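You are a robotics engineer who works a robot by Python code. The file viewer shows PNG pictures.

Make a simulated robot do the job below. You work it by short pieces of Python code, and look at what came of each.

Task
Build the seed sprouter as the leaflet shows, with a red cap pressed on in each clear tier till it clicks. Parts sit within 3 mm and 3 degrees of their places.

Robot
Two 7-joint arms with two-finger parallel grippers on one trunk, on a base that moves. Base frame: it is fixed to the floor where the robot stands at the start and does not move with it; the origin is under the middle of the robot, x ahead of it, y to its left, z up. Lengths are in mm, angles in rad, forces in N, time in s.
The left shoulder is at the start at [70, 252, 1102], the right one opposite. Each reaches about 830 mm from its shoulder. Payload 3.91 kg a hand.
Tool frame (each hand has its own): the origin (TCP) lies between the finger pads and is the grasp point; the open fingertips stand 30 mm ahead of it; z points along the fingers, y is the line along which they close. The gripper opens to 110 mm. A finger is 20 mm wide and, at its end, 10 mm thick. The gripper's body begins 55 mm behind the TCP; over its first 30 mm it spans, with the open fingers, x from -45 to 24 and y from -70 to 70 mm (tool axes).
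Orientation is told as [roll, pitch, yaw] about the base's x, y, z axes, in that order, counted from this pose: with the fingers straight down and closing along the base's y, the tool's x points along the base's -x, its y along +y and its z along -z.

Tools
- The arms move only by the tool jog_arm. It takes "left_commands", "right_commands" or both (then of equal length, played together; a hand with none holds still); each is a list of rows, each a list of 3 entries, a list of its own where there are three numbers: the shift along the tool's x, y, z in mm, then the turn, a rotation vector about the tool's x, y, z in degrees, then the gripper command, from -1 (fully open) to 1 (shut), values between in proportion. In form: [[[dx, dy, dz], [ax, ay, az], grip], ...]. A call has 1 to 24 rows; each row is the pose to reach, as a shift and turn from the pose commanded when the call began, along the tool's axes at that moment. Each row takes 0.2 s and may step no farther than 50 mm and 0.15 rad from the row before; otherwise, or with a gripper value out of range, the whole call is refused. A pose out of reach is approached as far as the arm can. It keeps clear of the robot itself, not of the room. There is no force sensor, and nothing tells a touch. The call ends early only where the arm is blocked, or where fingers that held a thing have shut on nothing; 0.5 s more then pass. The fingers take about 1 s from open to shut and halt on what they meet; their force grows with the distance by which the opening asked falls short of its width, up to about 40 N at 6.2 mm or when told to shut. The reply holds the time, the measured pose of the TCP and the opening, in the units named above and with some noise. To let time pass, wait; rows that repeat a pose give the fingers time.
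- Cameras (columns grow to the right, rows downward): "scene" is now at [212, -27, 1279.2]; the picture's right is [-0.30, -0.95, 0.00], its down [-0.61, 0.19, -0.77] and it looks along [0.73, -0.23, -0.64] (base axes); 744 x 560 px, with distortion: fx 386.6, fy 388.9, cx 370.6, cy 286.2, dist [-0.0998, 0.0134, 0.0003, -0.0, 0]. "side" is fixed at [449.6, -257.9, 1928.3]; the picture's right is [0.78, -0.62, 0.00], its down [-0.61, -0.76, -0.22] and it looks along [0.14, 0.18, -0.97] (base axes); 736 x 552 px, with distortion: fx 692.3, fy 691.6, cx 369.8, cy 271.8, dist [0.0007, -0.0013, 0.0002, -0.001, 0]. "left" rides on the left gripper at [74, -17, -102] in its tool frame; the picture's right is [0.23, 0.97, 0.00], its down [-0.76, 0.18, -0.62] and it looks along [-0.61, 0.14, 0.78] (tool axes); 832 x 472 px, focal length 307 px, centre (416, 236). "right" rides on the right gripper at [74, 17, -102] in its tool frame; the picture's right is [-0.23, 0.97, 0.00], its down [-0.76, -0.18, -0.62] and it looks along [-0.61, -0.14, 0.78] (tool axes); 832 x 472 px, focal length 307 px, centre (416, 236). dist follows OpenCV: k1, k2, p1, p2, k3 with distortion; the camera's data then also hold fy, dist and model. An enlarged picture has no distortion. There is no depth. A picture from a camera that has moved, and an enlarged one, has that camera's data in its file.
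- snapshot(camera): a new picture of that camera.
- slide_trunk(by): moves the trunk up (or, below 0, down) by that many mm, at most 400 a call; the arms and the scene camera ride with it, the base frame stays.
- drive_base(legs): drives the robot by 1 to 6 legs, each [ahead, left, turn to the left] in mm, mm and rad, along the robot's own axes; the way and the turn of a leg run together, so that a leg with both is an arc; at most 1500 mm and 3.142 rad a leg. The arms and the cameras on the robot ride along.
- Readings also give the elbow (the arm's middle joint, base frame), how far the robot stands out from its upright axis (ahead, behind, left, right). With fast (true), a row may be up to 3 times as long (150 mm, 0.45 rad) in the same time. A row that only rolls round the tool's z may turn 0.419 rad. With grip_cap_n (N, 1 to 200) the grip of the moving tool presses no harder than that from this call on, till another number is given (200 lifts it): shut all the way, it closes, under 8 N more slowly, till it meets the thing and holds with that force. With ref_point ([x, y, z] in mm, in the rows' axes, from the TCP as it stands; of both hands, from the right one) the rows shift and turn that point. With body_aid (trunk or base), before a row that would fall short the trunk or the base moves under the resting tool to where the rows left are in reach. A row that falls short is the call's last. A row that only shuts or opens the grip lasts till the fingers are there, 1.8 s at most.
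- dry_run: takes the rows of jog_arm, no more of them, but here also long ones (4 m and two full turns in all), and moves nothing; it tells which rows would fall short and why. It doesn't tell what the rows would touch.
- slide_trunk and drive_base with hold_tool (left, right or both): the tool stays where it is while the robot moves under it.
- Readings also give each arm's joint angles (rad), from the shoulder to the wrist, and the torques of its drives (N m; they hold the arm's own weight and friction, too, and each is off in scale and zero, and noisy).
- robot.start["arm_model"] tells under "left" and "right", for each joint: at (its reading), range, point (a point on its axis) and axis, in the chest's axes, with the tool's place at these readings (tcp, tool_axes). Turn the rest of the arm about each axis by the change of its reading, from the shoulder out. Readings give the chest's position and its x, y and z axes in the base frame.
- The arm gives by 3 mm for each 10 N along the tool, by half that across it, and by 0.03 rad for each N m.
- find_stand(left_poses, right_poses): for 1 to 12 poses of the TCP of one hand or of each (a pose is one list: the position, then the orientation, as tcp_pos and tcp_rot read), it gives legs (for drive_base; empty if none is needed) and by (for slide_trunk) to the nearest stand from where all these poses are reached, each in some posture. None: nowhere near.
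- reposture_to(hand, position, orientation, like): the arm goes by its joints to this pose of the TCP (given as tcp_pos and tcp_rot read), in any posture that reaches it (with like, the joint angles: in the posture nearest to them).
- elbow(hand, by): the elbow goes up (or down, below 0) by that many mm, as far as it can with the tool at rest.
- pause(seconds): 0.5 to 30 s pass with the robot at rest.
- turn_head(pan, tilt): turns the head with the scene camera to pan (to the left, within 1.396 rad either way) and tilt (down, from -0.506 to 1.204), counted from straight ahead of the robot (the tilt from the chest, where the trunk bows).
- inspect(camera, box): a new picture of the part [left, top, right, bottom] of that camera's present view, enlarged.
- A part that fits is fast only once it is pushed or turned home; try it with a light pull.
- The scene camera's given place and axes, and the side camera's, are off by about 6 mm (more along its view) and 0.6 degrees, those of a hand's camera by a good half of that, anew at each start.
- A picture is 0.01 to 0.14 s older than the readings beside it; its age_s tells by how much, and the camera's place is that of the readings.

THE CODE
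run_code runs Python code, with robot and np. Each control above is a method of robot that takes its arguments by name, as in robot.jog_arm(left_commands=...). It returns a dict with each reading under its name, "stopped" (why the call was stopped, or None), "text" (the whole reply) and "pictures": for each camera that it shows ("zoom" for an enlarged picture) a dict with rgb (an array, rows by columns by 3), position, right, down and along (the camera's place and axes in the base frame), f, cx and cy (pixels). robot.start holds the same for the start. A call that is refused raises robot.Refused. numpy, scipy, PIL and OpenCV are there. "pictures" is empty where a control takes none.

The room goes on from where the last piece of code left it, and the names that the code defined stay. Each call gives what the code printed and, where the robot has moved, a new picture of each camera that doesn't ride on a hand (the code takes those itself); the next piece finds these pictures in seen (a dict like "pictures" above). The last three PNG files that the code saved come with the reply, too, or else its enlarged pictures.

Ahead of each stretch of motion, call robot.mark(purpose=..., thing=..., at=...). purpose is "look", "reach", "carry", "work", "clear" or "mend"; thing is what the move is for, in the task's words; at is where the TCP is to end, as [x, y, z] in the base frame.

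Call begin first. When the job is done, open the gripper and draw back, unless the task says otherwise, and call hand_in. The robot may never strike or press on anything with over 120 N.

Request:
begin()

```text
The code runs in /workdir/runs/start0.
clock: 0.0
left_tcp_pos: [429.5, 46.2, 1245.9]
left_tcp_rot: [-0.002, 0.001, 0.002]
left_grip_width: 109.9
left_joint angles: [2.674, 0.243, -1.326, 1.382, -1.031, 2.011, -1.806]
left_joint torques: [13.8, 1.44, 4.6, -1.19, -0.19, -0.18, 0.2]
left_elbow: [342.5, 303.8, 1289.3]
right_tcp_pos: [338.0, -268.2, 1165.4]
right_tcp_rot: [-0.001, -0.001, 0.0]
right_grip_width: 109.9
right_joint angles: [0.422, 2.323, 0.668, 2.107, 2.461, -1.548, 0.829]
right_joint torques: [8.25, 9.37, 2.66, -3.98, 0.12, 0.05, 0.07]
right_elbow: [118.8, -482.4, 1338.8]
trunk travel left (down, up): [-367.0, 148.0]
robot x, y, heading: [0.0, 1.0, 0.005]
stands out: [475.0, 302.0, 377.0, 562.0]
chest position: [53.6, -0.1, 1112.1]
chest axes: [[0.8696, 0.0, -0.4938], [0.0, 1.0, 0.0], [0.4938, 0.0, 0.8696]]
head pan, tilt: [-0.307, 0.7]
at 0 s; pictures: scene, side
```

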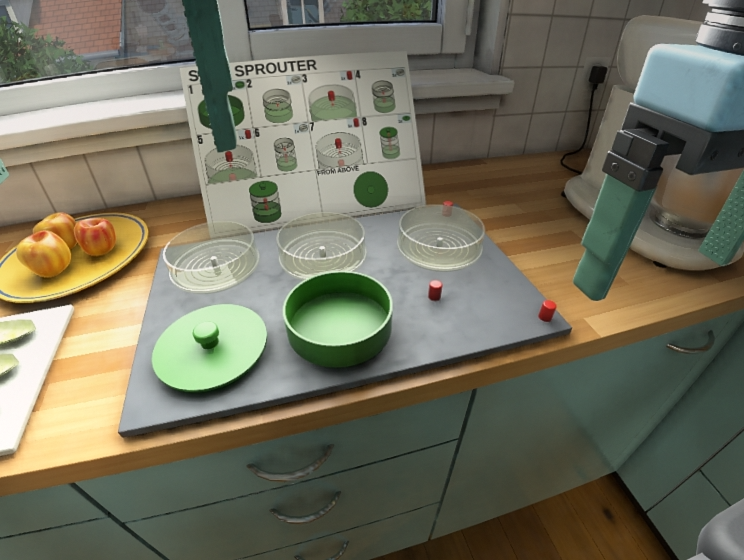

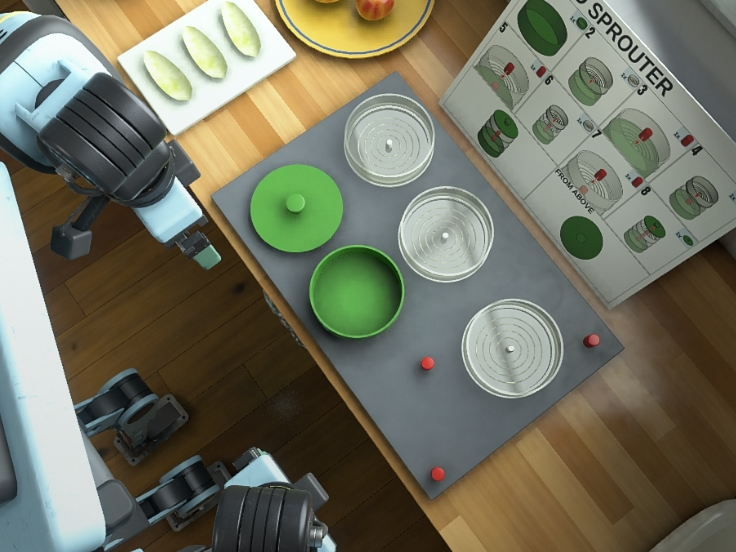

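```python
from PIL import Image
import cv2
print(robot.start.keys())
print(robot.start['text'] if 'text' in robot.start else '')
def save(p,name):
    Image.fromarray(p['rgb'] if isinstance(p,dict) else p).save(name)
r=robot.inspect(camera='scene',box=[170,45,430,240]); z=r['pictures']['zoom']; print({k:v for k,v in z.items() if k!='rgb'}, z['rgb'].shape); save(z,'a.png')
r=robot.inspect(camera='side',box=[436,0,736,310]); z=r['pictures']['zoom']; save(z,'b.png')
print(robot.start['arm_model'])
```

```text
dict_keys(['stopped', 'text', 'clock', 'left_tcp_pos', 'left_tcp_rot', 'left_grip_width', 'left_joint angles', 'left_joint torques', 'left_elbow', 'right_tcp_pos', 'right_tcp_rot', 'right_grip_width', 'right_joint angles', 'right_joint torques', 'right_elbow', 'trunk travel left (down, up)', 'robot x, y, heading', 'stands out', 'chest position', 'chest axes', 'head pan, tilt', 'pictures', 'arm_model'])
clock: 0.0
left_tcp_pos: [429.5, 46.2, 1245.9]
left_tcp_rot: [-0.002, 0.001, 0.002]
left_grip_width: 109.9
left_joint angles: [2.674, 0.243, -1.326, 1.382, -1.031, 2.011, -1.806]
left_joint torques: [13.8, 1.44, 4.6, -1.19, -0.19, -0.18, 0.2]
left_elbow: [342.5, 303.8, 1289.3]
right_tcp_pos: [338.0, -268.2, 1165.4]
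right_tcp_rot: [-0.001, -0.001, 0.0]
right_grip_width: 109.9
right_joint angles: [0.422, 2.323, 0.668, 2.107, 2.461, -1.548, 0.829]
right_joint torques: [8.25, 9.37, 2.66, -3.98, 0.12, 0.05, 0.07]
right_elbow: [118.8, -482.4, 1338.8]
trunk travel left (down, up): [-367.0, 148.0]
robot x, y, heading: [0.0, 1.0, 0.005]
stands out: [475.0, 302.0, 377.0, 562.0]
chest position: [53.6, -0.1, 1112.1]
chest axes: [[0.8696, 0.0, -0.4938], [0.0, 1.0, 0.0], [0.4938, 0.0, 0.8696]]
head pan, tilt: [-0.307, 0.7]
{'position': array([ 212. ,  -27. , 1279.2]), 'right': array([-0.3017, -0.9534,  0.    ]), 'down': array([-0.614 ,  0.1943, -0.7651]), 'along': array([ 0.7294, -0.2308, -0.6439]), 'f': 1033.1, 'cx': 576.6, 'cy': 687.5, 'age_s': 0.025} (564, 744, 3)
{'left': {'at': [2.6735, 0.24347, -1.32628, 1.3816, -1.03097, 2.00992, -1.80554], 'range': [[-1.15192, 2.96706], [-0.40143, 2.56563], [-2.56563, 2.56563], [0.03491, 2.51327], [-2.86234, 2.86234], [-2.00713, 2.00713], [-3.00197, 3.00197]], 'point': [[20.0, 182.0, 0.0], [20.0, 252.0, 0.0], [63.7, 276.1, 86.5], [162.4, 304.0, 297.8], [173.4, 229.9, 368.2], [167.9, 46.2, 467.5], [195.1, 46.2, 419.7]], 'axis': [[0.0, -1.0, 0.0], [-0.8924, 0.0, 0.4512], [-0.4379, -0.2411, -0.8661], [0.8922, -0.2349, -0.3857], [0.0261, 0.8795, -0.4752], [0.8453, 0.2343, 0.4801], [-0.4941, 0.001, 0.8694]], 'slides': [False, False, False, False, False, False, False], 'tcp': [261.8, 46.0, 302.3], 'tool_axes': [[-0.8694, -0.0017, -0.4941], [-0.001, 1.0, -0.0017], [0.4941, -0.001, -0.8694]]}, 'right': {'at': [0.42202, 2.32268, 0.66829, 2.10644, 2.46057, -1.54741, 0.82851], 'range': [[-1.15192, 2.96706], [-0.40143, 2.56563], [-2.56563, 2.56563], [0.03491, 2.51327], [-2.86234, 2.86234], [-2.00713, 2.00713], [-3.00197, 3.00197]], 'point': [[20.0, -182.0, 0.0], [20.0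, -252.0, 0.0], [-7.9, -324.9, 62.2], [-57.2, -482.4, 229.4], [2.6, -422.3, 287.5], [127.8, -268.4, 353.0], [154.9, -268.4, 305.2]], 'axis': [[0.0, -1.0, 0.0], [-0.9123, 0.0, -0.4096], [-0.2798, -0.7304, 0.6231], [-0.8001, 0.5361, 0.2691], [0.5991, 0.7368, 0.3134], [0.6407, -0.6759, 0.3643], [0.4941, -0.0001, -0.8694]], 'slides': [False, False, False, False, False, False, False], 'tcp': [221.7, -268.4, 187.8], 'tool_axes': [[-0.8694, -0.0001, -0.4941], [0.0, 1.0, -0.0002], [0.4941, -0.0001, -0.8694]]}}
at 0 s; pictures: a.png, b.png
```

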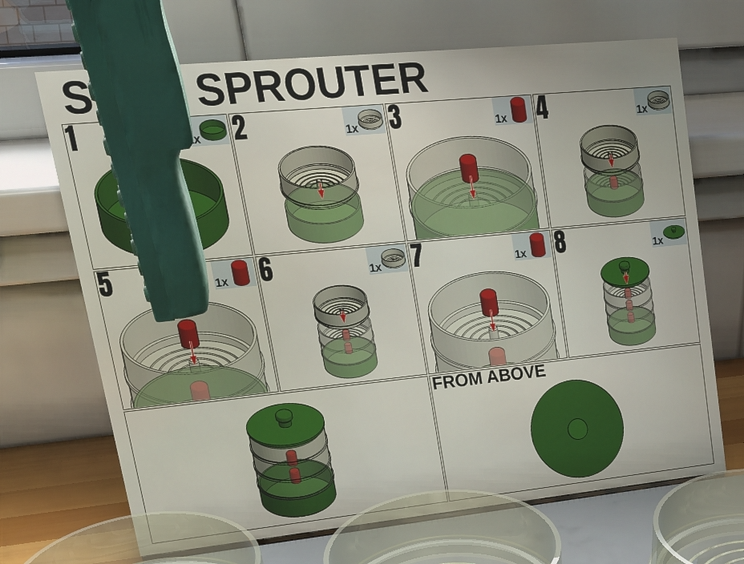

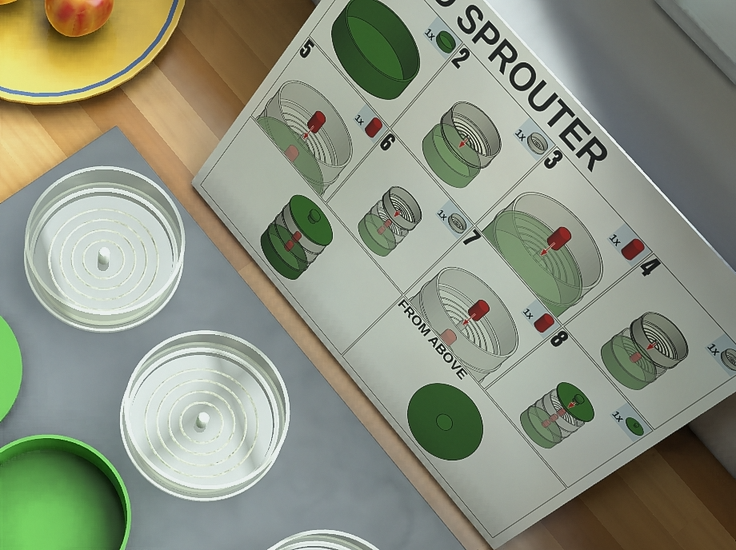

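```python
def zoom(cam,box,name=None):
    z=robot.inspect(camera=cam,box=box)['pictures']['zoom']
    if name: save(z,name)
    return z
z=zoom('scene',[245,65,365,135],'a.png')
z=zoom('scene',[300,65,420,175],'b.png')
z=zoom('scene',[200,120,320,230],'c.png')
```

```text
at 0 s; pictures: a.png, b.png, c.png
```

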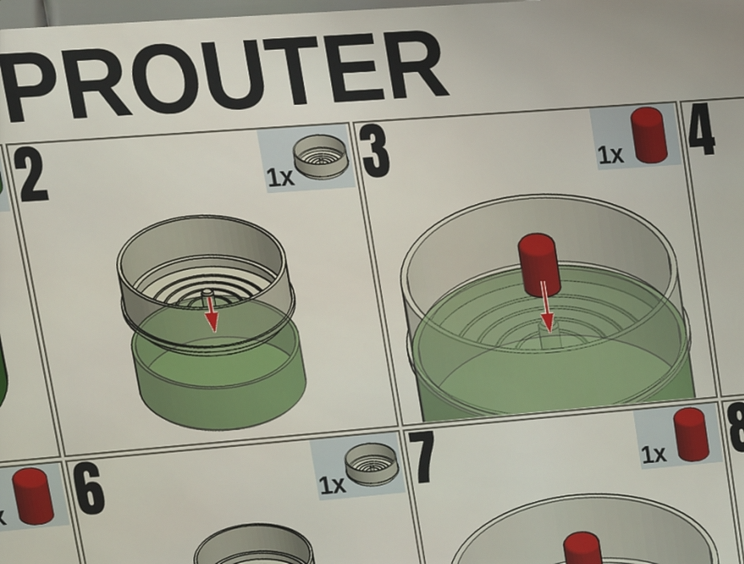

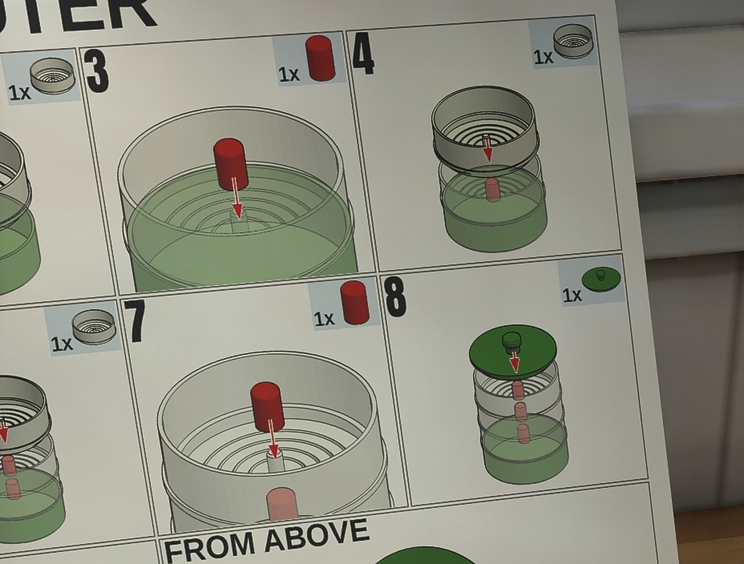

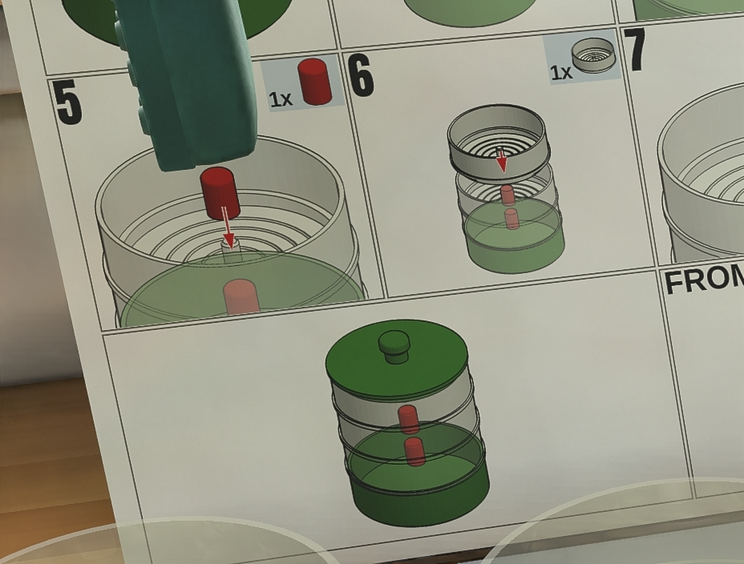

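```python
z=zoom('scene',[150,205,274,298],'a.png')
z=zoom('scene',[260,195,384,288],'b.png')
z=zoom('scene',[380,190,504,283],'c.png')
```

```text
at 0 s; pictures: a.png, b.png, c.png
```

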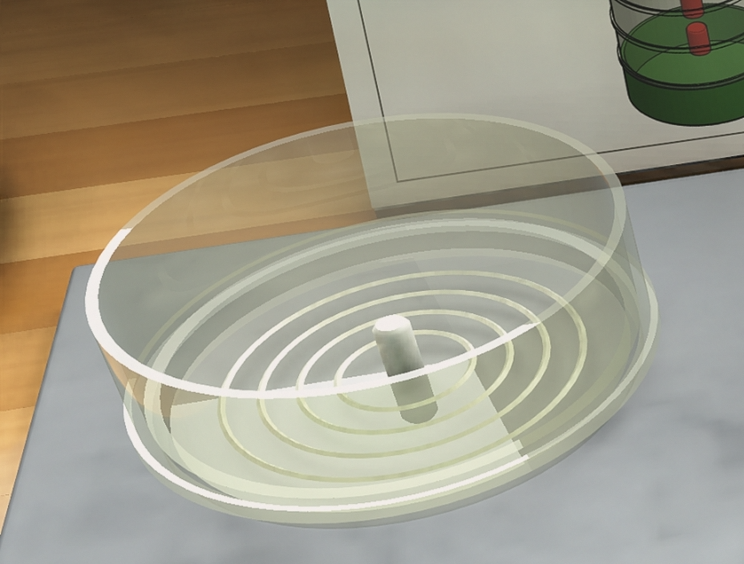

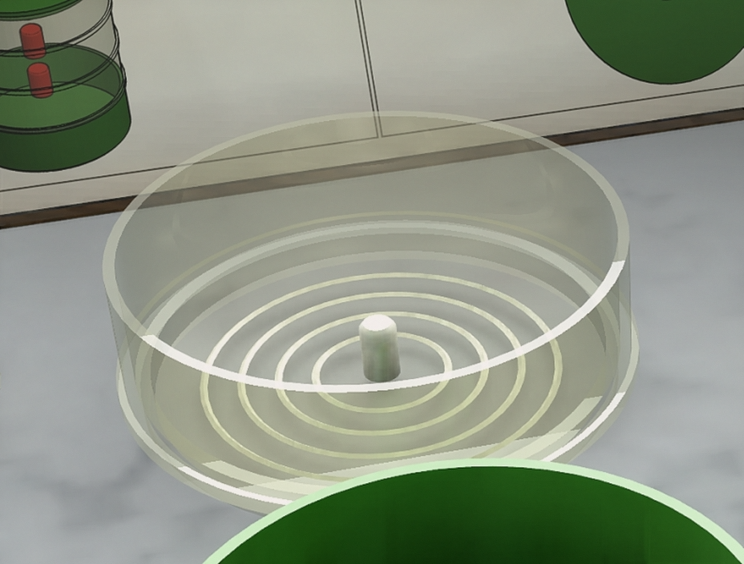

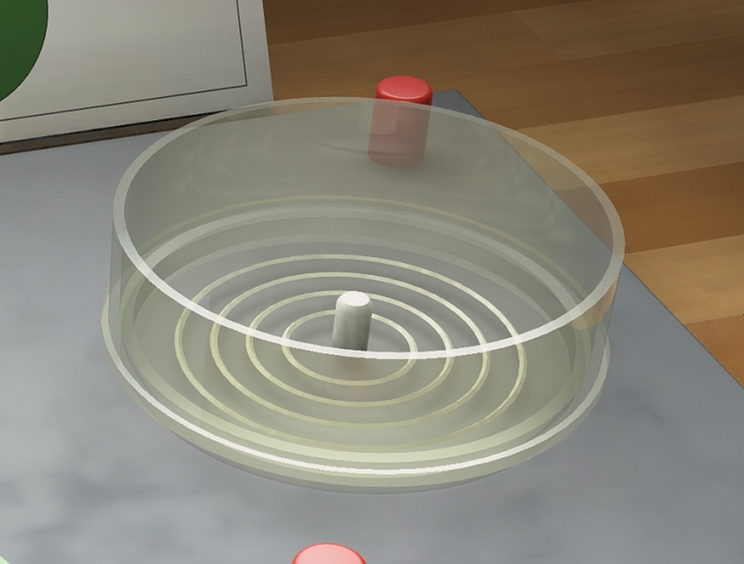

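```python
z=zoom('scene',[145,295,277,394],'a.png')
z=zoom('scene',[270,265,406,367],'b.png')
z=zoom('scene',[420,240,570,335],'c.png')
```

```text
at 0 s; pictures: a.png, b.png, c.png
```

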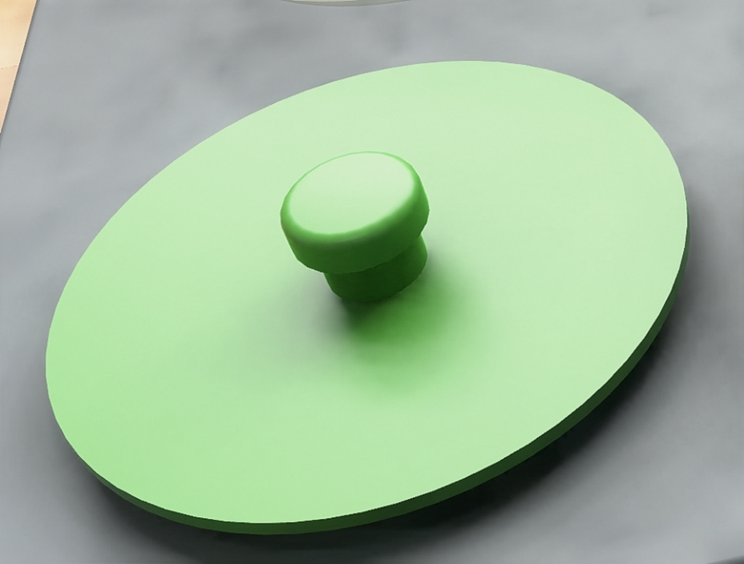

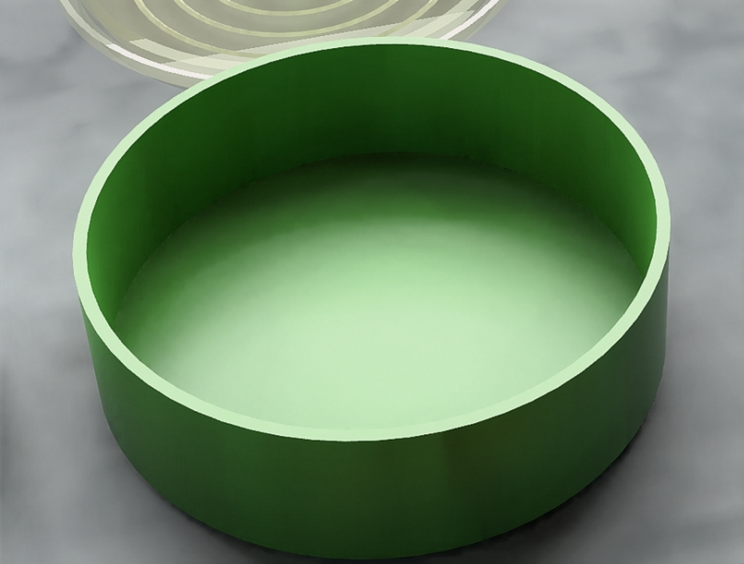

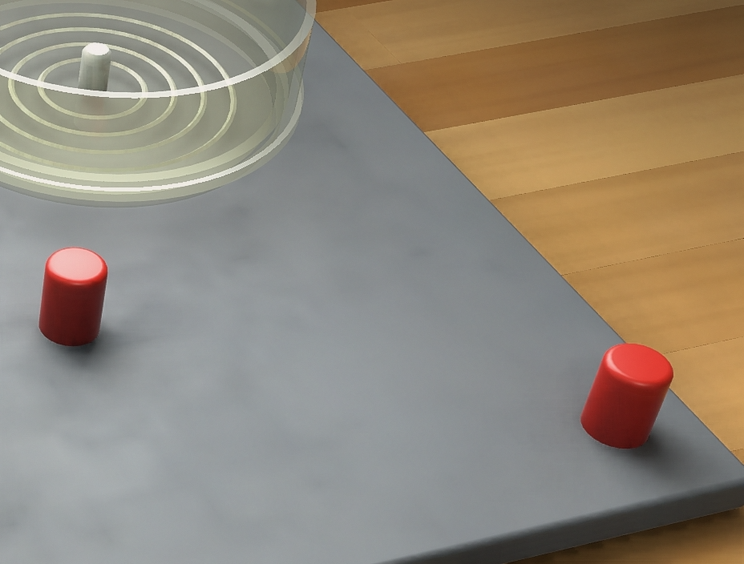

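```python
L0=robot.snapshot(camera='left')['pictures']['left']; save(L0,'a.png')
R0=robot.snapshot(camera='right')['pictures']['right']; save(R0,'b.png')
for p in (L0,R0): print({k:v for k,v in p.items() if k!='rgb'})
z=zoom('side',[230,80,630,500],'c.png')
for k,p in robot.start['pictures'].items(): print(k,{k:v for k,v in p.items() if k!='rgb'})
```

```text
{'position': array([ 356.4,   28.5, 1346.8]), 'right': array([-2.294e-01,  9.733e-01, -9.000e-04]), 'down': array([0.7618, 0.1802, 0.6223]), 'along': array([ 0.6058,  0.142 , -0.7828]), 'f': 306.9, 'cx': 416.0, 'cy': 236.0, 'age_s': 0.03}
{'position': array([ 263.4, -249.7, 1268.9]), 'right': array([ 2.277e-01,  9.738e-01, -1.000e-04]), 'down': array([ 0.762 , -0.1781,  0.6228]), 'along': array([ 0.6063, -0.1419, -0.7825]), 'f': 306.9, 'cx': 416.0, 'cy': 236.0, 'age_s': 0.017}
scene {'position': array([ 212. ,  -27. , 1279.2]), 'right': array([-0.3017, -0.9534,  0.    ]), 'down': array([-0.614 ,  0.1943, -0.7651]), 'along': array([ 0.7294, -0.2308, -0.6439]), 'f': 386.6, 'cx': 370.6, 'cy': 286.2, 'fy': 388.9, 'dist': array([-0.0998,  0.0134,  0.0003, -0.    ,  0.    ]), 'model': 'radial', 'age_s': 0.025}
right {'position': array([ 263.4, -249.7, 1268.9]), 'right': array([ 2.277e-01,  9.738e-01, -1.000e-04]), 'down': array([ 0.762 , -0.1781,  0.6228]), 'along': array([ 0.6063, -0.1419, -0.7825]), 'f': 306.9, 'cx': 416.0, 'cy': 236.0, 'age_s': 0.017}
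left {'position': array([ 356.4,   28.5, 1346.8]), 'right': array([-2.294e-01,  9.733e-01, -9.000e-04]), 'down': array([0.7618, 0.1802, 0.6223]), 'along': array([ 0.6058,  0.142 , -0.7828]), 'f': 306.9, 'cx': 416.0, 'cy': 236.0, 'age_s': 0.03}
side {'position': array([ 449.6, -257.9, 1928.3]), 'right': array([ 0.7823, -0.623 ,  0.    ]), 'down': array([-0.6071, -0.7624, -0.2242]), 'along': array([ 0.1396,  0.1754, -0.9745]), 'f': 692.3, 'cx': 369.8, 'cy': 271.8, 'fy': 691.6, 'dist': array([ 0.0007, -0.0013,  0.0002, -0.001 ,  0.    ]), 'model': 'radial', 'age_s': 0.035}
at 0 s; pictures: a.png, b.png, c.png
```

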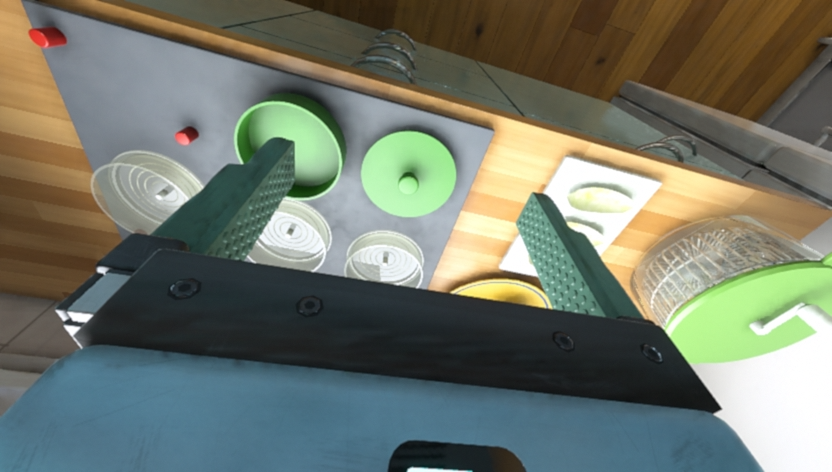

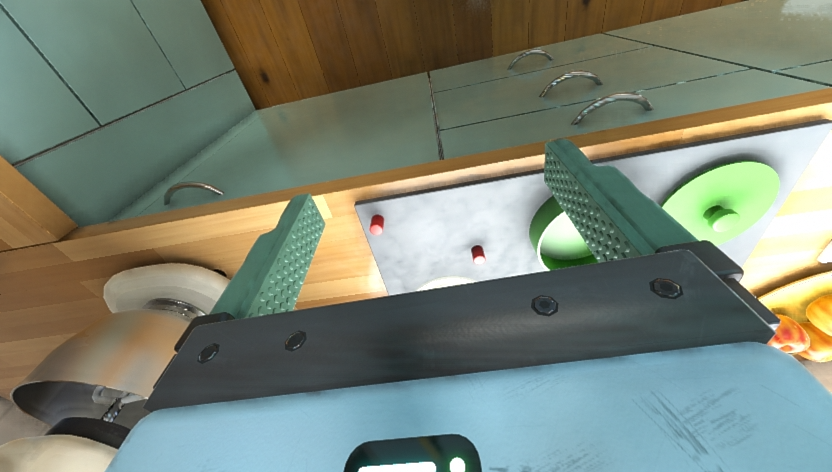

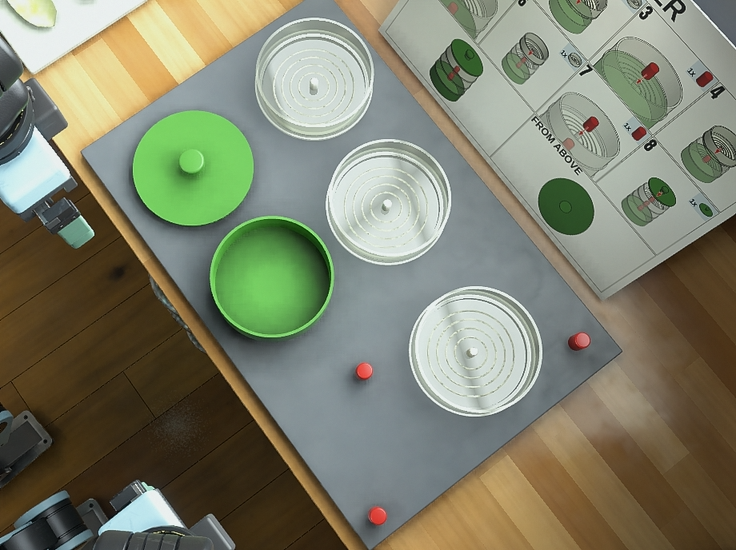

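```python
def ray(p,u,v):
    if 'dist' in p:
        K=np.array([[p['f'],0,p['cx']],[0,p.get('fy',p['f']),p['cy']],[0,0,1]])
        x,y=cv2.undistortPoints(np.array([[[u,v]]],float),K,np.array(p['dist']))[0,0]
    else:
        x=(u-p['cx'])/p['f']; y=(v-p['cy'])/p.get('fy',p['f'])
    d=np.array(p['along'])+x*np.array(p['right'])+y*np.array(p['down'])
    return np.array(p['position'],float),d/np.linalg.norm(d)
def proj(p,P):
    P=np.atleast_2d(P)-np.array(p['position'])
    z=P@np.array(p['along']); x=P@np.array(p['right'])/z; y=P@np.array(p['down'])/z
    if 'dist' in p:
        k1,k2,p1,p2,k3=p['dist']; r2=x*x+y*y; s=1+k1*r2+k2*r2*r2+k3*r2**3
        x,y=x*s+2*p1*x*y+p2*(r2+2*x*x), y*s+p1*(r2+2*y*y)+2*p2*x*y
    return np.c_[p['cx']+p['f']*x,p['cy']+p.get('fy',p['f'])*y]
def tri(rs):
    A=np.zeros((3,3));b=np.zeros(3)
    for o,d in rs:
        M=np.eye(3)-np.outer(d,d);A+=M;b+=M@o
    X=np.linalg.solve(A,b)
    return X,[round(float(np.linalg.norm(np.cross(X-o,d))),2) for o,d in rs]
def onz(p,u,v,z):
    o,d=ray(p,u,v); return o+d*(z-o[2])/d[2]
S=robot.start['pictures']['scene']; D=robot.start['pictures']['side']
np.set_printoptions(precision=2,suppress=True,linewidth=150)
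for n,a,b in [('capA',(435.3,284),(427.5,363)),('capB',(549.5,304),(437.5,474)),('capC',(448,204),(593,340)),('knob',(205,329),(295.5,203)),
  ('t1',(213,258),(389,144)),('t2',(322,249),(445.5,235)),('t3',(440,239),(511,349)),('matFL',(119,431),(212,195)),('matFR',(571,328),(432,499)),('matBR',(458,203),(624,348))]:
    print(n,*tri([ray(S,*a),ray(D,*b)]))
Z={}
Z['side_t1']=zoom('side',[328,92,452,190],'a.png')
Z['side_t2']=zoom('side',[384,185,508,285],'b.png')
Z['side_t3']=zoom('side',[452,296,578,400],'c.png')
```

```text
capA [ 572.65 -234.86  940.75] [0.6, 0.6]
capB [ 486.94 -359.98  943.48] [0.95, 0.95]
capC [ 780.12 -357.81  937.35] [0.44, 0.44]
knob [568.61  67.41 951.14] [1.04, 1.04]
t1 [741.22  61.15 933.65] [0.3, 0.3]
t2 [ 716.07 -105.33  931.4 ] [0.55, 0.55]
t3 [ 679.96 -293.94  935.25] [0.7, 0.7]
matFL [480.59 169.55 914.07] [1.71, 1.71]
matFR [ 460.21 -383.98  917.39] [0.56, 0.56]
matBR [ 813.79 -398.01  916.52] [0.95, 0.95]
at 0 s; pictures: a.png, b.png, c.png
```

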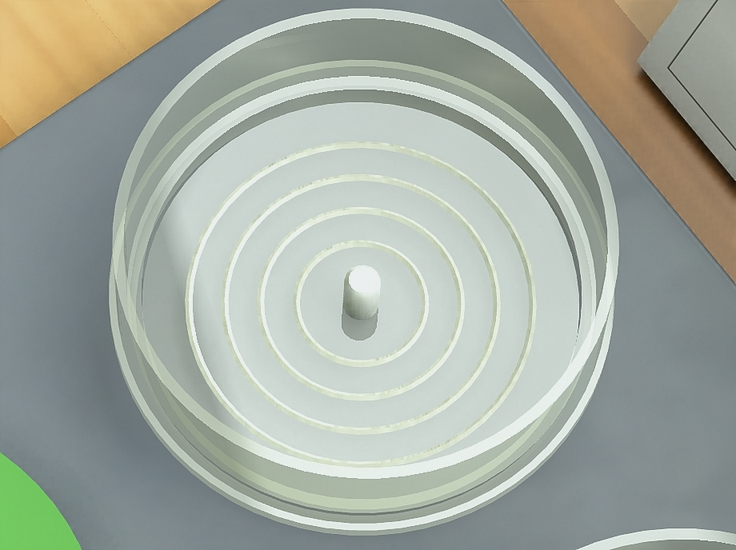

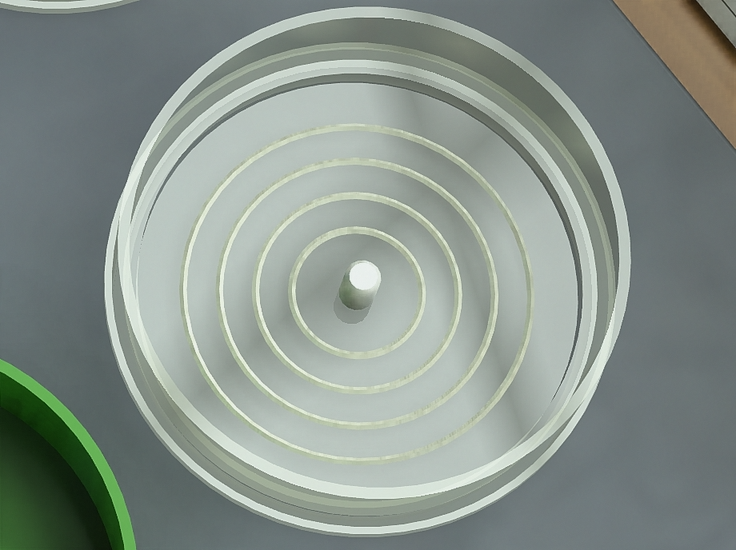

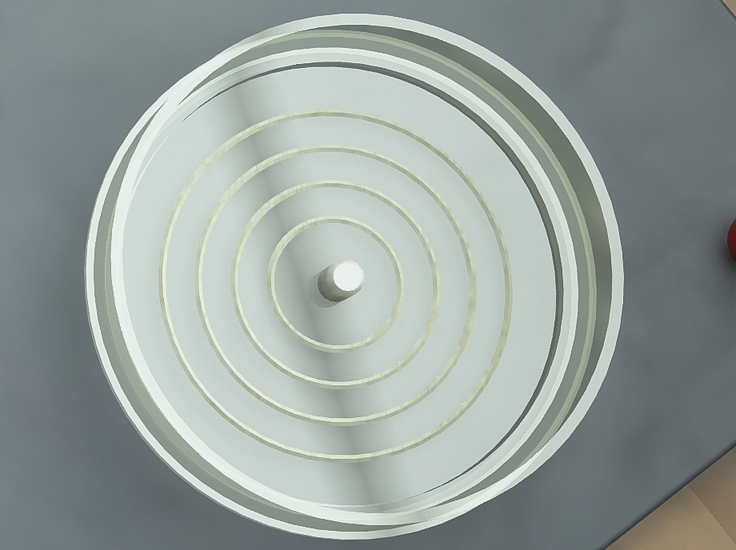

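```python
def zoomat(cam,p,P,half,name=None):
    H,W=p['rgb'].shape[:2]
    u,v=proj(p,P)[0]
    hw=half; hh=half*H/W
    l=int(round(min(max(u-hw,0),W-2*hw))); t=int(round(min(max(v-hh,0),H-2*hh)))
    return zoom(cam,[l,t,int(l+2*hw),int(min(H,t+round(2*hh)))],name)
P0=dict(capA=[572.6,-234.9,930],capB=[487,-360,930],capC=[780,-358,930],lid=[568.6,67.4,930],t1=[741,61,940],t2=[716,-105,940],t3=[680,-294,940],base=[563,-95,945])
for n,P in P0.items():
    Z['scene_'+n]=zoomat('scene',S,P,62 if n not in('lid','base') else 72)
    Z['side_'+n]=zoomat('side',D,P,62 if n.startswith('cap') else 76)
for n in ['capA','capB','lid','t1','t2','t3','base']:
    Z['left_'+n]=zoomat('left',L0,P0[n],70 if n.startswith('cap') else 110)
for n in ['capA','capB','lid','base']:
    Z['right_'+n]=zoomat('right',R0,P0[n],70 if n.startswith('cap') else 110)
def mosaic(ims,name,cols=2):
    ims=[i['rgb'] if isinstance(i,dict) else i for i in ims]
    h=max(i.shape[0] for i in ims);w=max(i.shape[1] for i in ims)
    rows=(len(ims)+cols-1)//cols
    M=np.zeros((rows*h,cols*w,3),np.uint8)
    for k,i in enumerate(ims):
        M[k//cols*h:k//cols*h+i.shape[0],k%cols*w:k%cols*w+i.shape[1]]=i
    save(M,name)
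mosaic([Z['side_'+n] for n in ['capA','capB','lid','base']],'a.png')
mosaic([Z['left_'+n] for n in ['capA','capB','lid','base','t1','t3']],'b.png')
mosaic([Z['right_'+n] for n in ['capA','capB','lid','base']],'c.png')
```

```text
at 0 s; pictures: a.png, b.png, c.png
```

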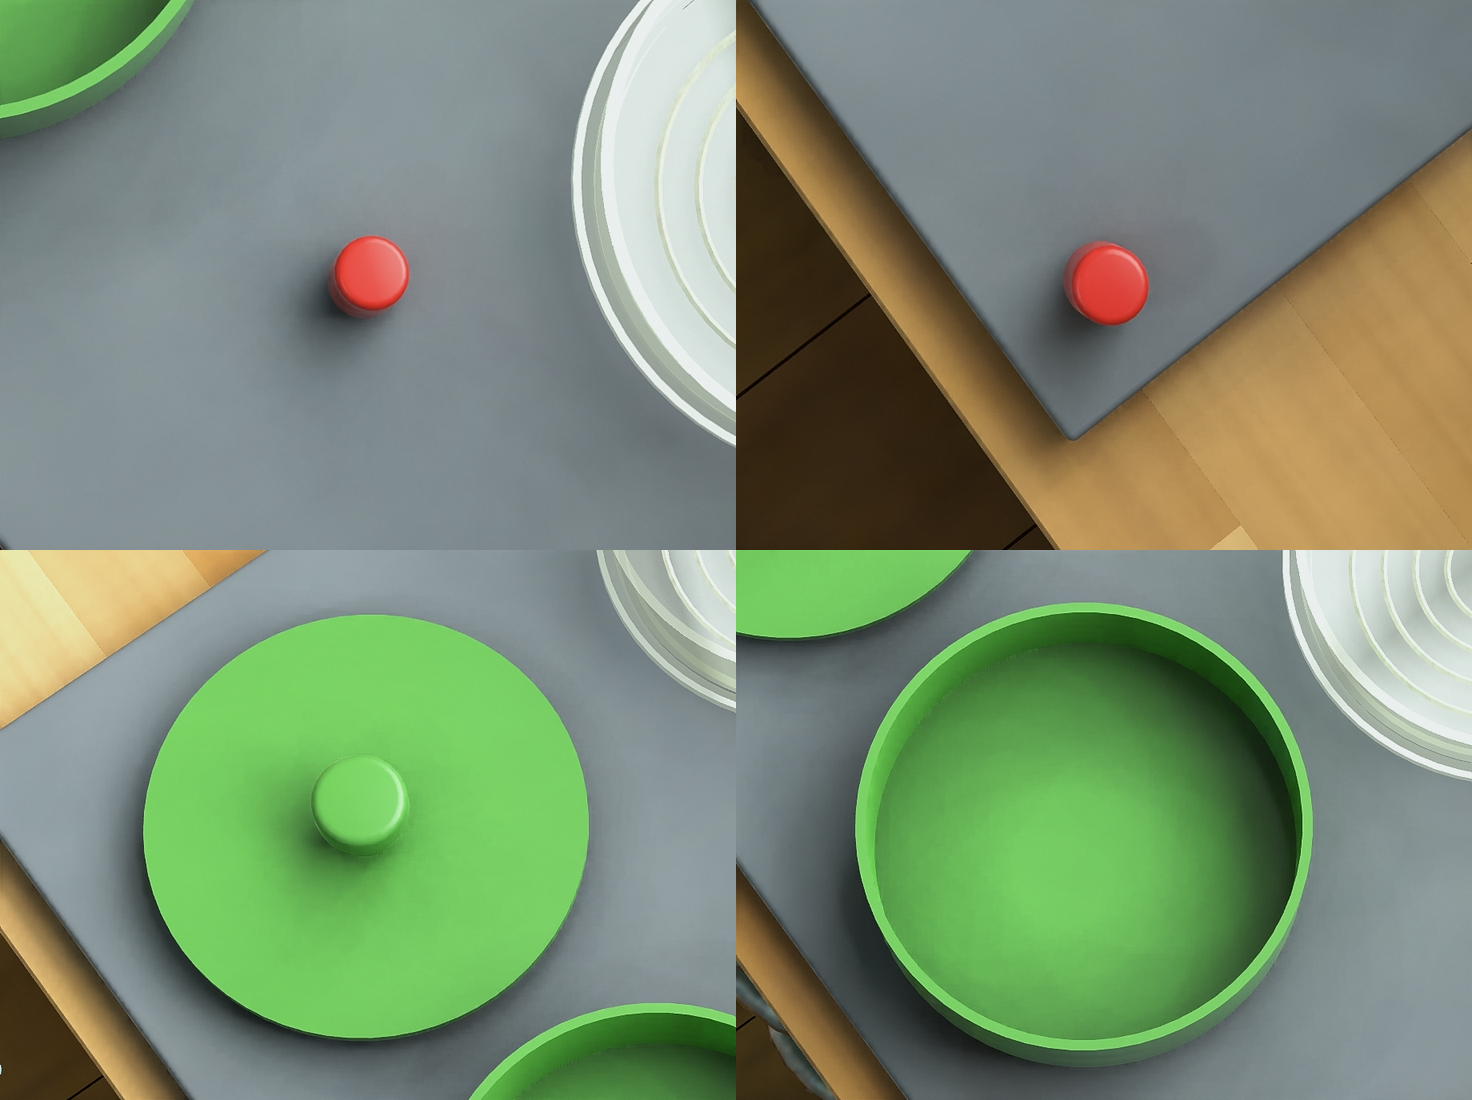

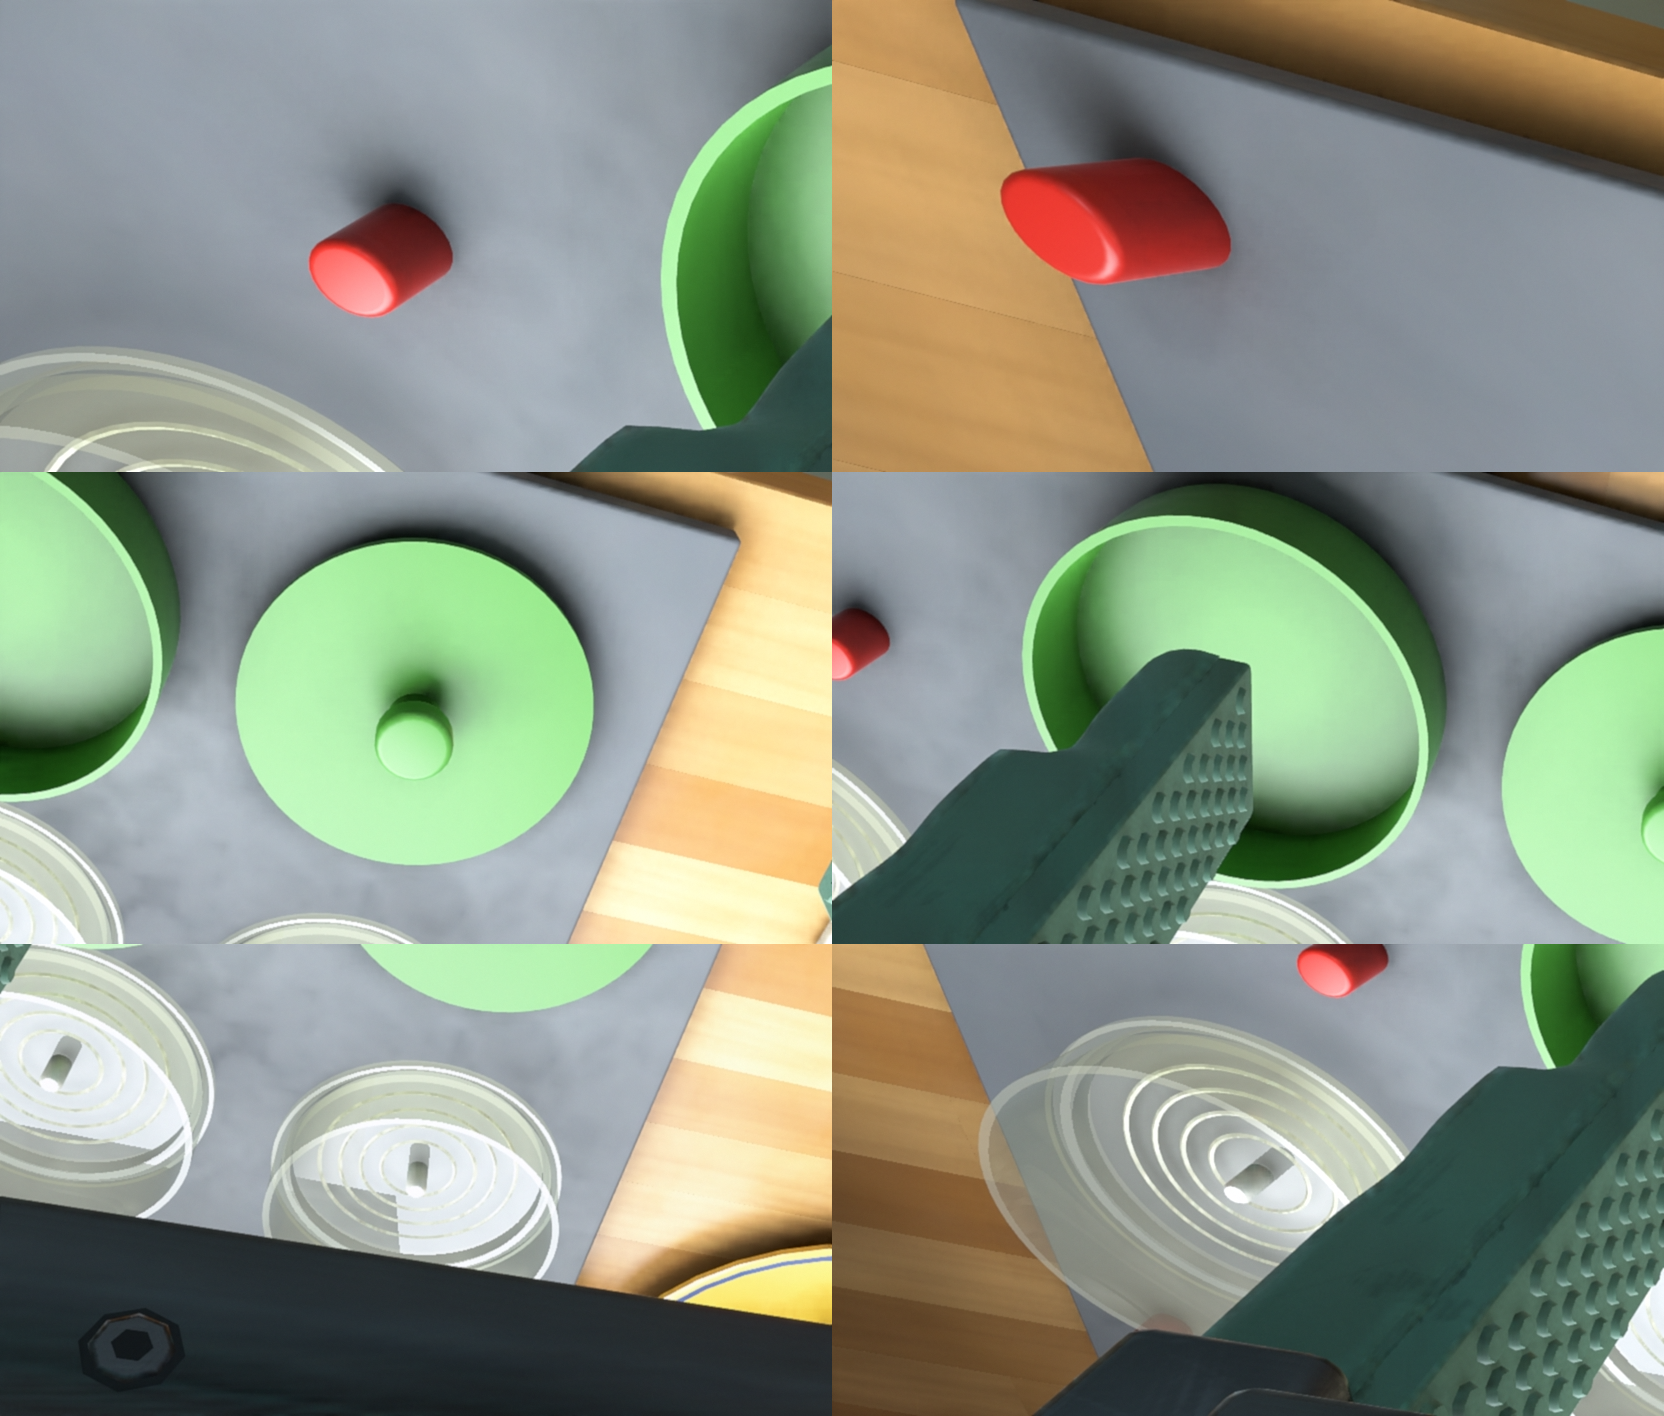

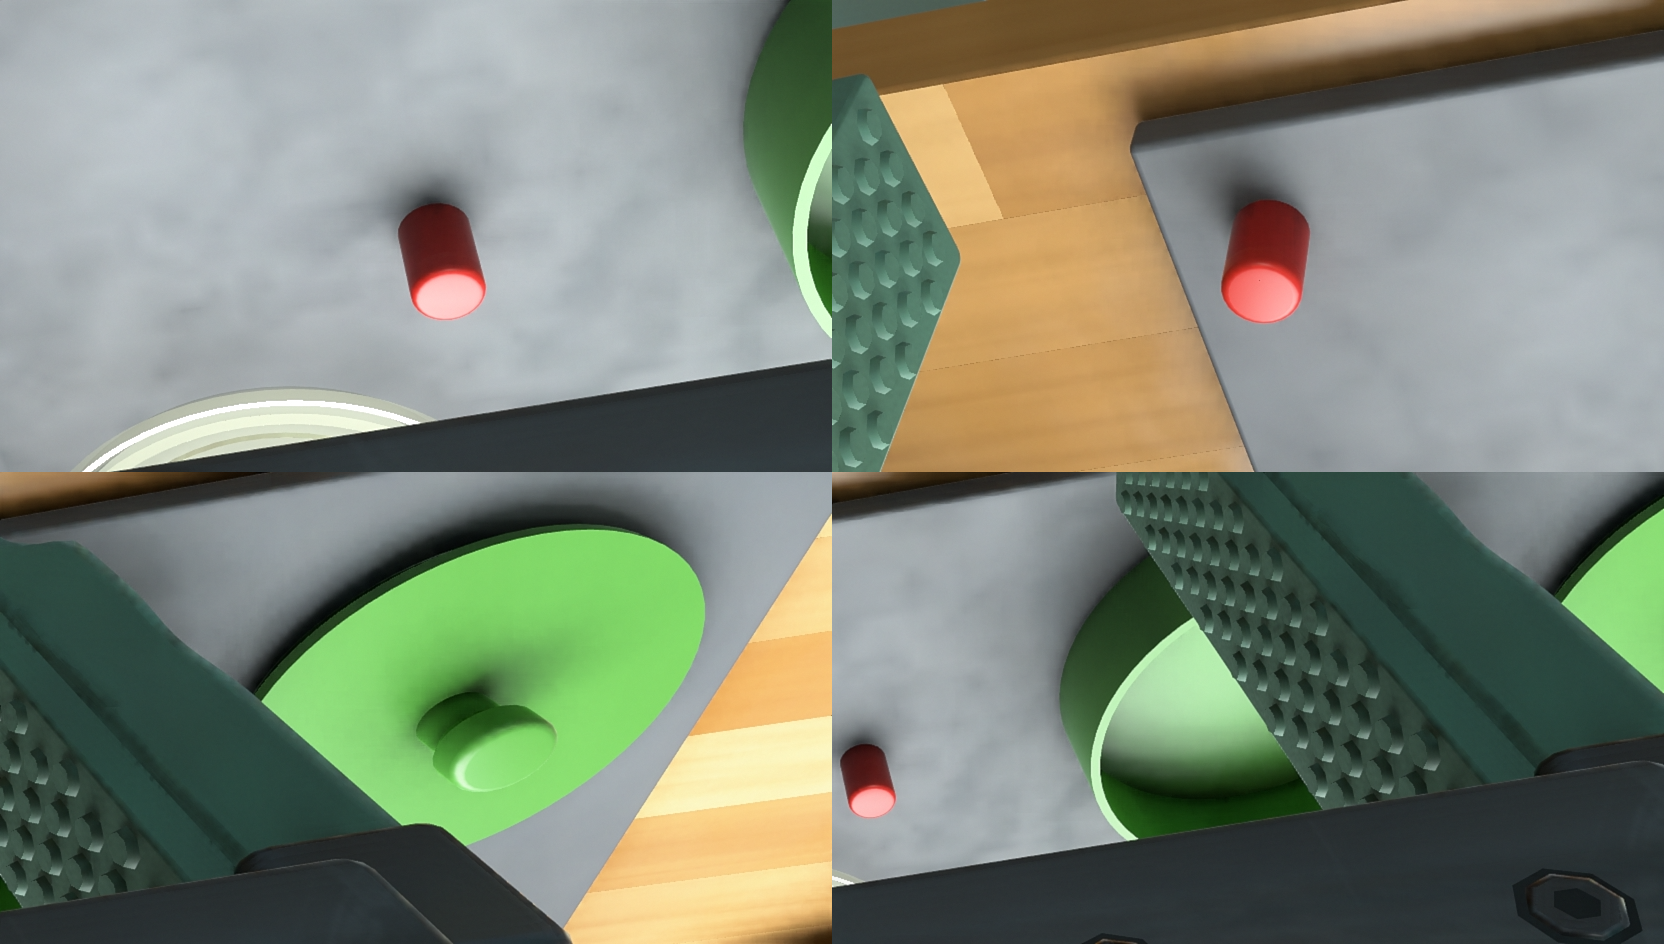

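```python
from scipy.optimize import least_squares
from scipy.spatial.transform import Rotation as Rot
from scipy.ndimage import map_coordinates, gaussian_filter1d
Z['scene_t1']=zoom('scene',[150,205,274,298]);Z['scene_t2']=zoom('scene',[260,195,384,288]);Z['scene_t3']=zoom('scene',[380,190,504,283])
Z['scene_lid']=zoom('scene',[145,295,277,394]);Z['scene_base']=zoom('scene',[270,265,406,367])
Z['side_t1']=zoom('side',[328,92,452,190]);Z['side_t2']=zoom('side',[384,185,508,285]);Z['side_t3']=zoom('side',[452,296,578,400])
def corr(p,c):
    R=np.array([p['right'],p['down'],p['along']],float).T
    U,_,Vt=np.linalg.svd(R);R=U@Vt
    R2=R@Rot.from_rotvec(np.radians(c[3:6])).as_matrix()
    q=dict(p);q['position']=np.array(p['position'])+R@c[:3];q['right'],q['down'],q['along']=R2.T
    return q
def circ(c,r,th,R=None):
    P=np.c_[r*np.cos(th),r*np.sin(th),0*th]
    if R is not None: P=P@R.T
    return P+np.array(c)
def circ_res(p,pts,c,r,R=None):
    # signed pixel distance of pts from the projected circle (undistorted pictures)
    if R is None: R=np.eye(3)
    Rc=np.array([p['right'],p['down'],p['along']])
    K=np.array([[p['f'],0,p['cx']],[0,p.get('fy',p['f']),p['cy']],[0,0,1]])
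    H=K@Rc@np.c_[R[:,0],R[:,1],np.array(c)-p['position']]
    Hi=np.linalg.inv(H)
    x=np.c_[pts,np.ones(len(pts))]@Hi.T
    w=x[:,2:3];xy=x[:,:2]/w
    rho=np.linalg.norm(xy,axis=1);n=xy/rho[:,None]
    g=(n@Hi[:2,:2]-rho[:,None]*Hi[2,:2][None])/w
    return (rho-r)/np.linalg.norm(g,axis=1)
man={'scene_t1':[(85,300),(626,205),(450,114),(250,399),(125,229),(527,331)],
'scene_t2':[(103,265),(630,232),(385,111),(330,391),(143,341),(624,262)],
'scene_t3':[(112,212),(624,248),(325,97),(400,359)],
'scene_lid':[(46,360),(687,205),(465,61),(260,523)],
'scene_base':[(73,250),(670,220),(385,37),(345,441)],
'side_t1':[(113,245),(619,240),(365,8),(365,479)],
'side_t2':[(118,255),(631,252),(370,7),(375,499)],
'side_t3':[(110,270),(623,270),(360,14),(370,526)],
'side_lid':[(143,280),(589,270),(370,64),(362,488)],
'side_base':[(119,275),(576,270),(352,52),(345,500)],
'left_lid':[(236,232),(594,232),(415,69),(415,393)],
'left_base':[(190,185),(597,272),(345,43),(450,416)],
'left_t1':[(263,272),(559,285),(415,174)],
'left_t3':[(146,200),(260,122)],
'right_lid':[(706,140),(585,58),(262,225),(470,372)]}
ptsobs={'side_capA':(372,273),'side_capB':(1111-736,287),'left_capA':(351,282),'left_capB':(1055-832,230),'right_capA':(448,296),'right_capB':(1261-832,295)}
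names=['t1','t2','t3','lid','base'];cams=['scene','side','left','right']
sig={'scene':[4,4,7,.4,.4,.4],'side':[4,4,7,.4,.4,.4],'left':[2,2,3,.25,.25,.25],'right':[2,2,3,.25,.25,.25]}
x0=np.r_[np.zeros(24),741,61,960,66,716,-105,960,66,680,-294,960,66,568,67,925,68,563,-95,960,66,572,-235,941,487,-360,941]
def f(x):
    C={k:x[6*i:6*i+6] for i,k in enumerate(cams)}
    res=[C[k]/sig[k] for k in cams]
    for k,pts in man.items():
        cam,n=k.split('_');i=names.index(n);o=x[24+4*i:28+4*i]
        res.append(circ_res(corr(Z[k],C[cam]),np.array(pts,float),o[:3],o[3]))
    for k,uv in ptsobs.items():
        cam,n=k.split('_');o=x[44:47] if n=='capA' else x[47:50]
        res.append((proj(corr(Z[k],C[cam]),o)[0]-uv)/2)
    res.append(np.array([x[26]-x[30],x[30]-x[34],x[46]-x[49]])*10)
    return np.concatenate(res)
s=least_squares(f,x0);x=s.x
print(s.cost);print(x[:24].reshape(4,6));print(x[24:44].reshape(5,4));print(x[44:]);print(s.fun[24:])
```

```text
10.903881759093265
[[ 1.26 -3.83 -7.09  0.47 -0.44  0.34]
 [-1.34 -0.43 -0.48  0.19  0.02 -0.35]
 [ 0.39 -0.46  2.43 -0.05  0.17  0.2 ]
 [-0.39 -0.02  0.08 -0.13 -0.23  0.  ]]
[[ 740.61   63.78  973.5    67.12]
 [ 713.39 -103.02  973.5    67.13]
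 [ 680.   -289.61  973.49   67.19]
 [ 567.88   69.22  939.96   69.24]
 [ 557.43  -91.37  967.23   67.21]]
[ 573.66 -232.46  951.41  489.24 -358.07  951.4 ]
[ 1.01  0.32  0.29 -0.16 -1.44 -0.48 -0.25  0.79  0.37 -1.08  1.21 -0.61  0.14  0.07 -0.11  0.43 -0.12 -0.02 -0.17 -0.21 -0.2  -0.01 -0.09  0.15
 -0.33 -0.15  0.34  0.14  0.15 -0.05 -0.54 -0.08 -0.19  0.06 -0.12 -0.17  0.38  0.12 -0.17 -0.11 -0.23 -0.22  0.16 -0.53 -0.28 -0.12 -0.08  0.27
  0.68  0.36  0.08 -0.02 -0.3  -0.26  0.47  0.09 -0.12  0.58 -0.54  0.82 -0.32  0.19 -0.61 -0.18 -0.08 -0.27 -0.23 -0.    0.06 -0.04 -0.3  -0.19
  0.07 -0.07  0.13  0.01]
at 0 s; pictures: 051_zoom.png, 052_zoom.png, 053_zoom.png
```

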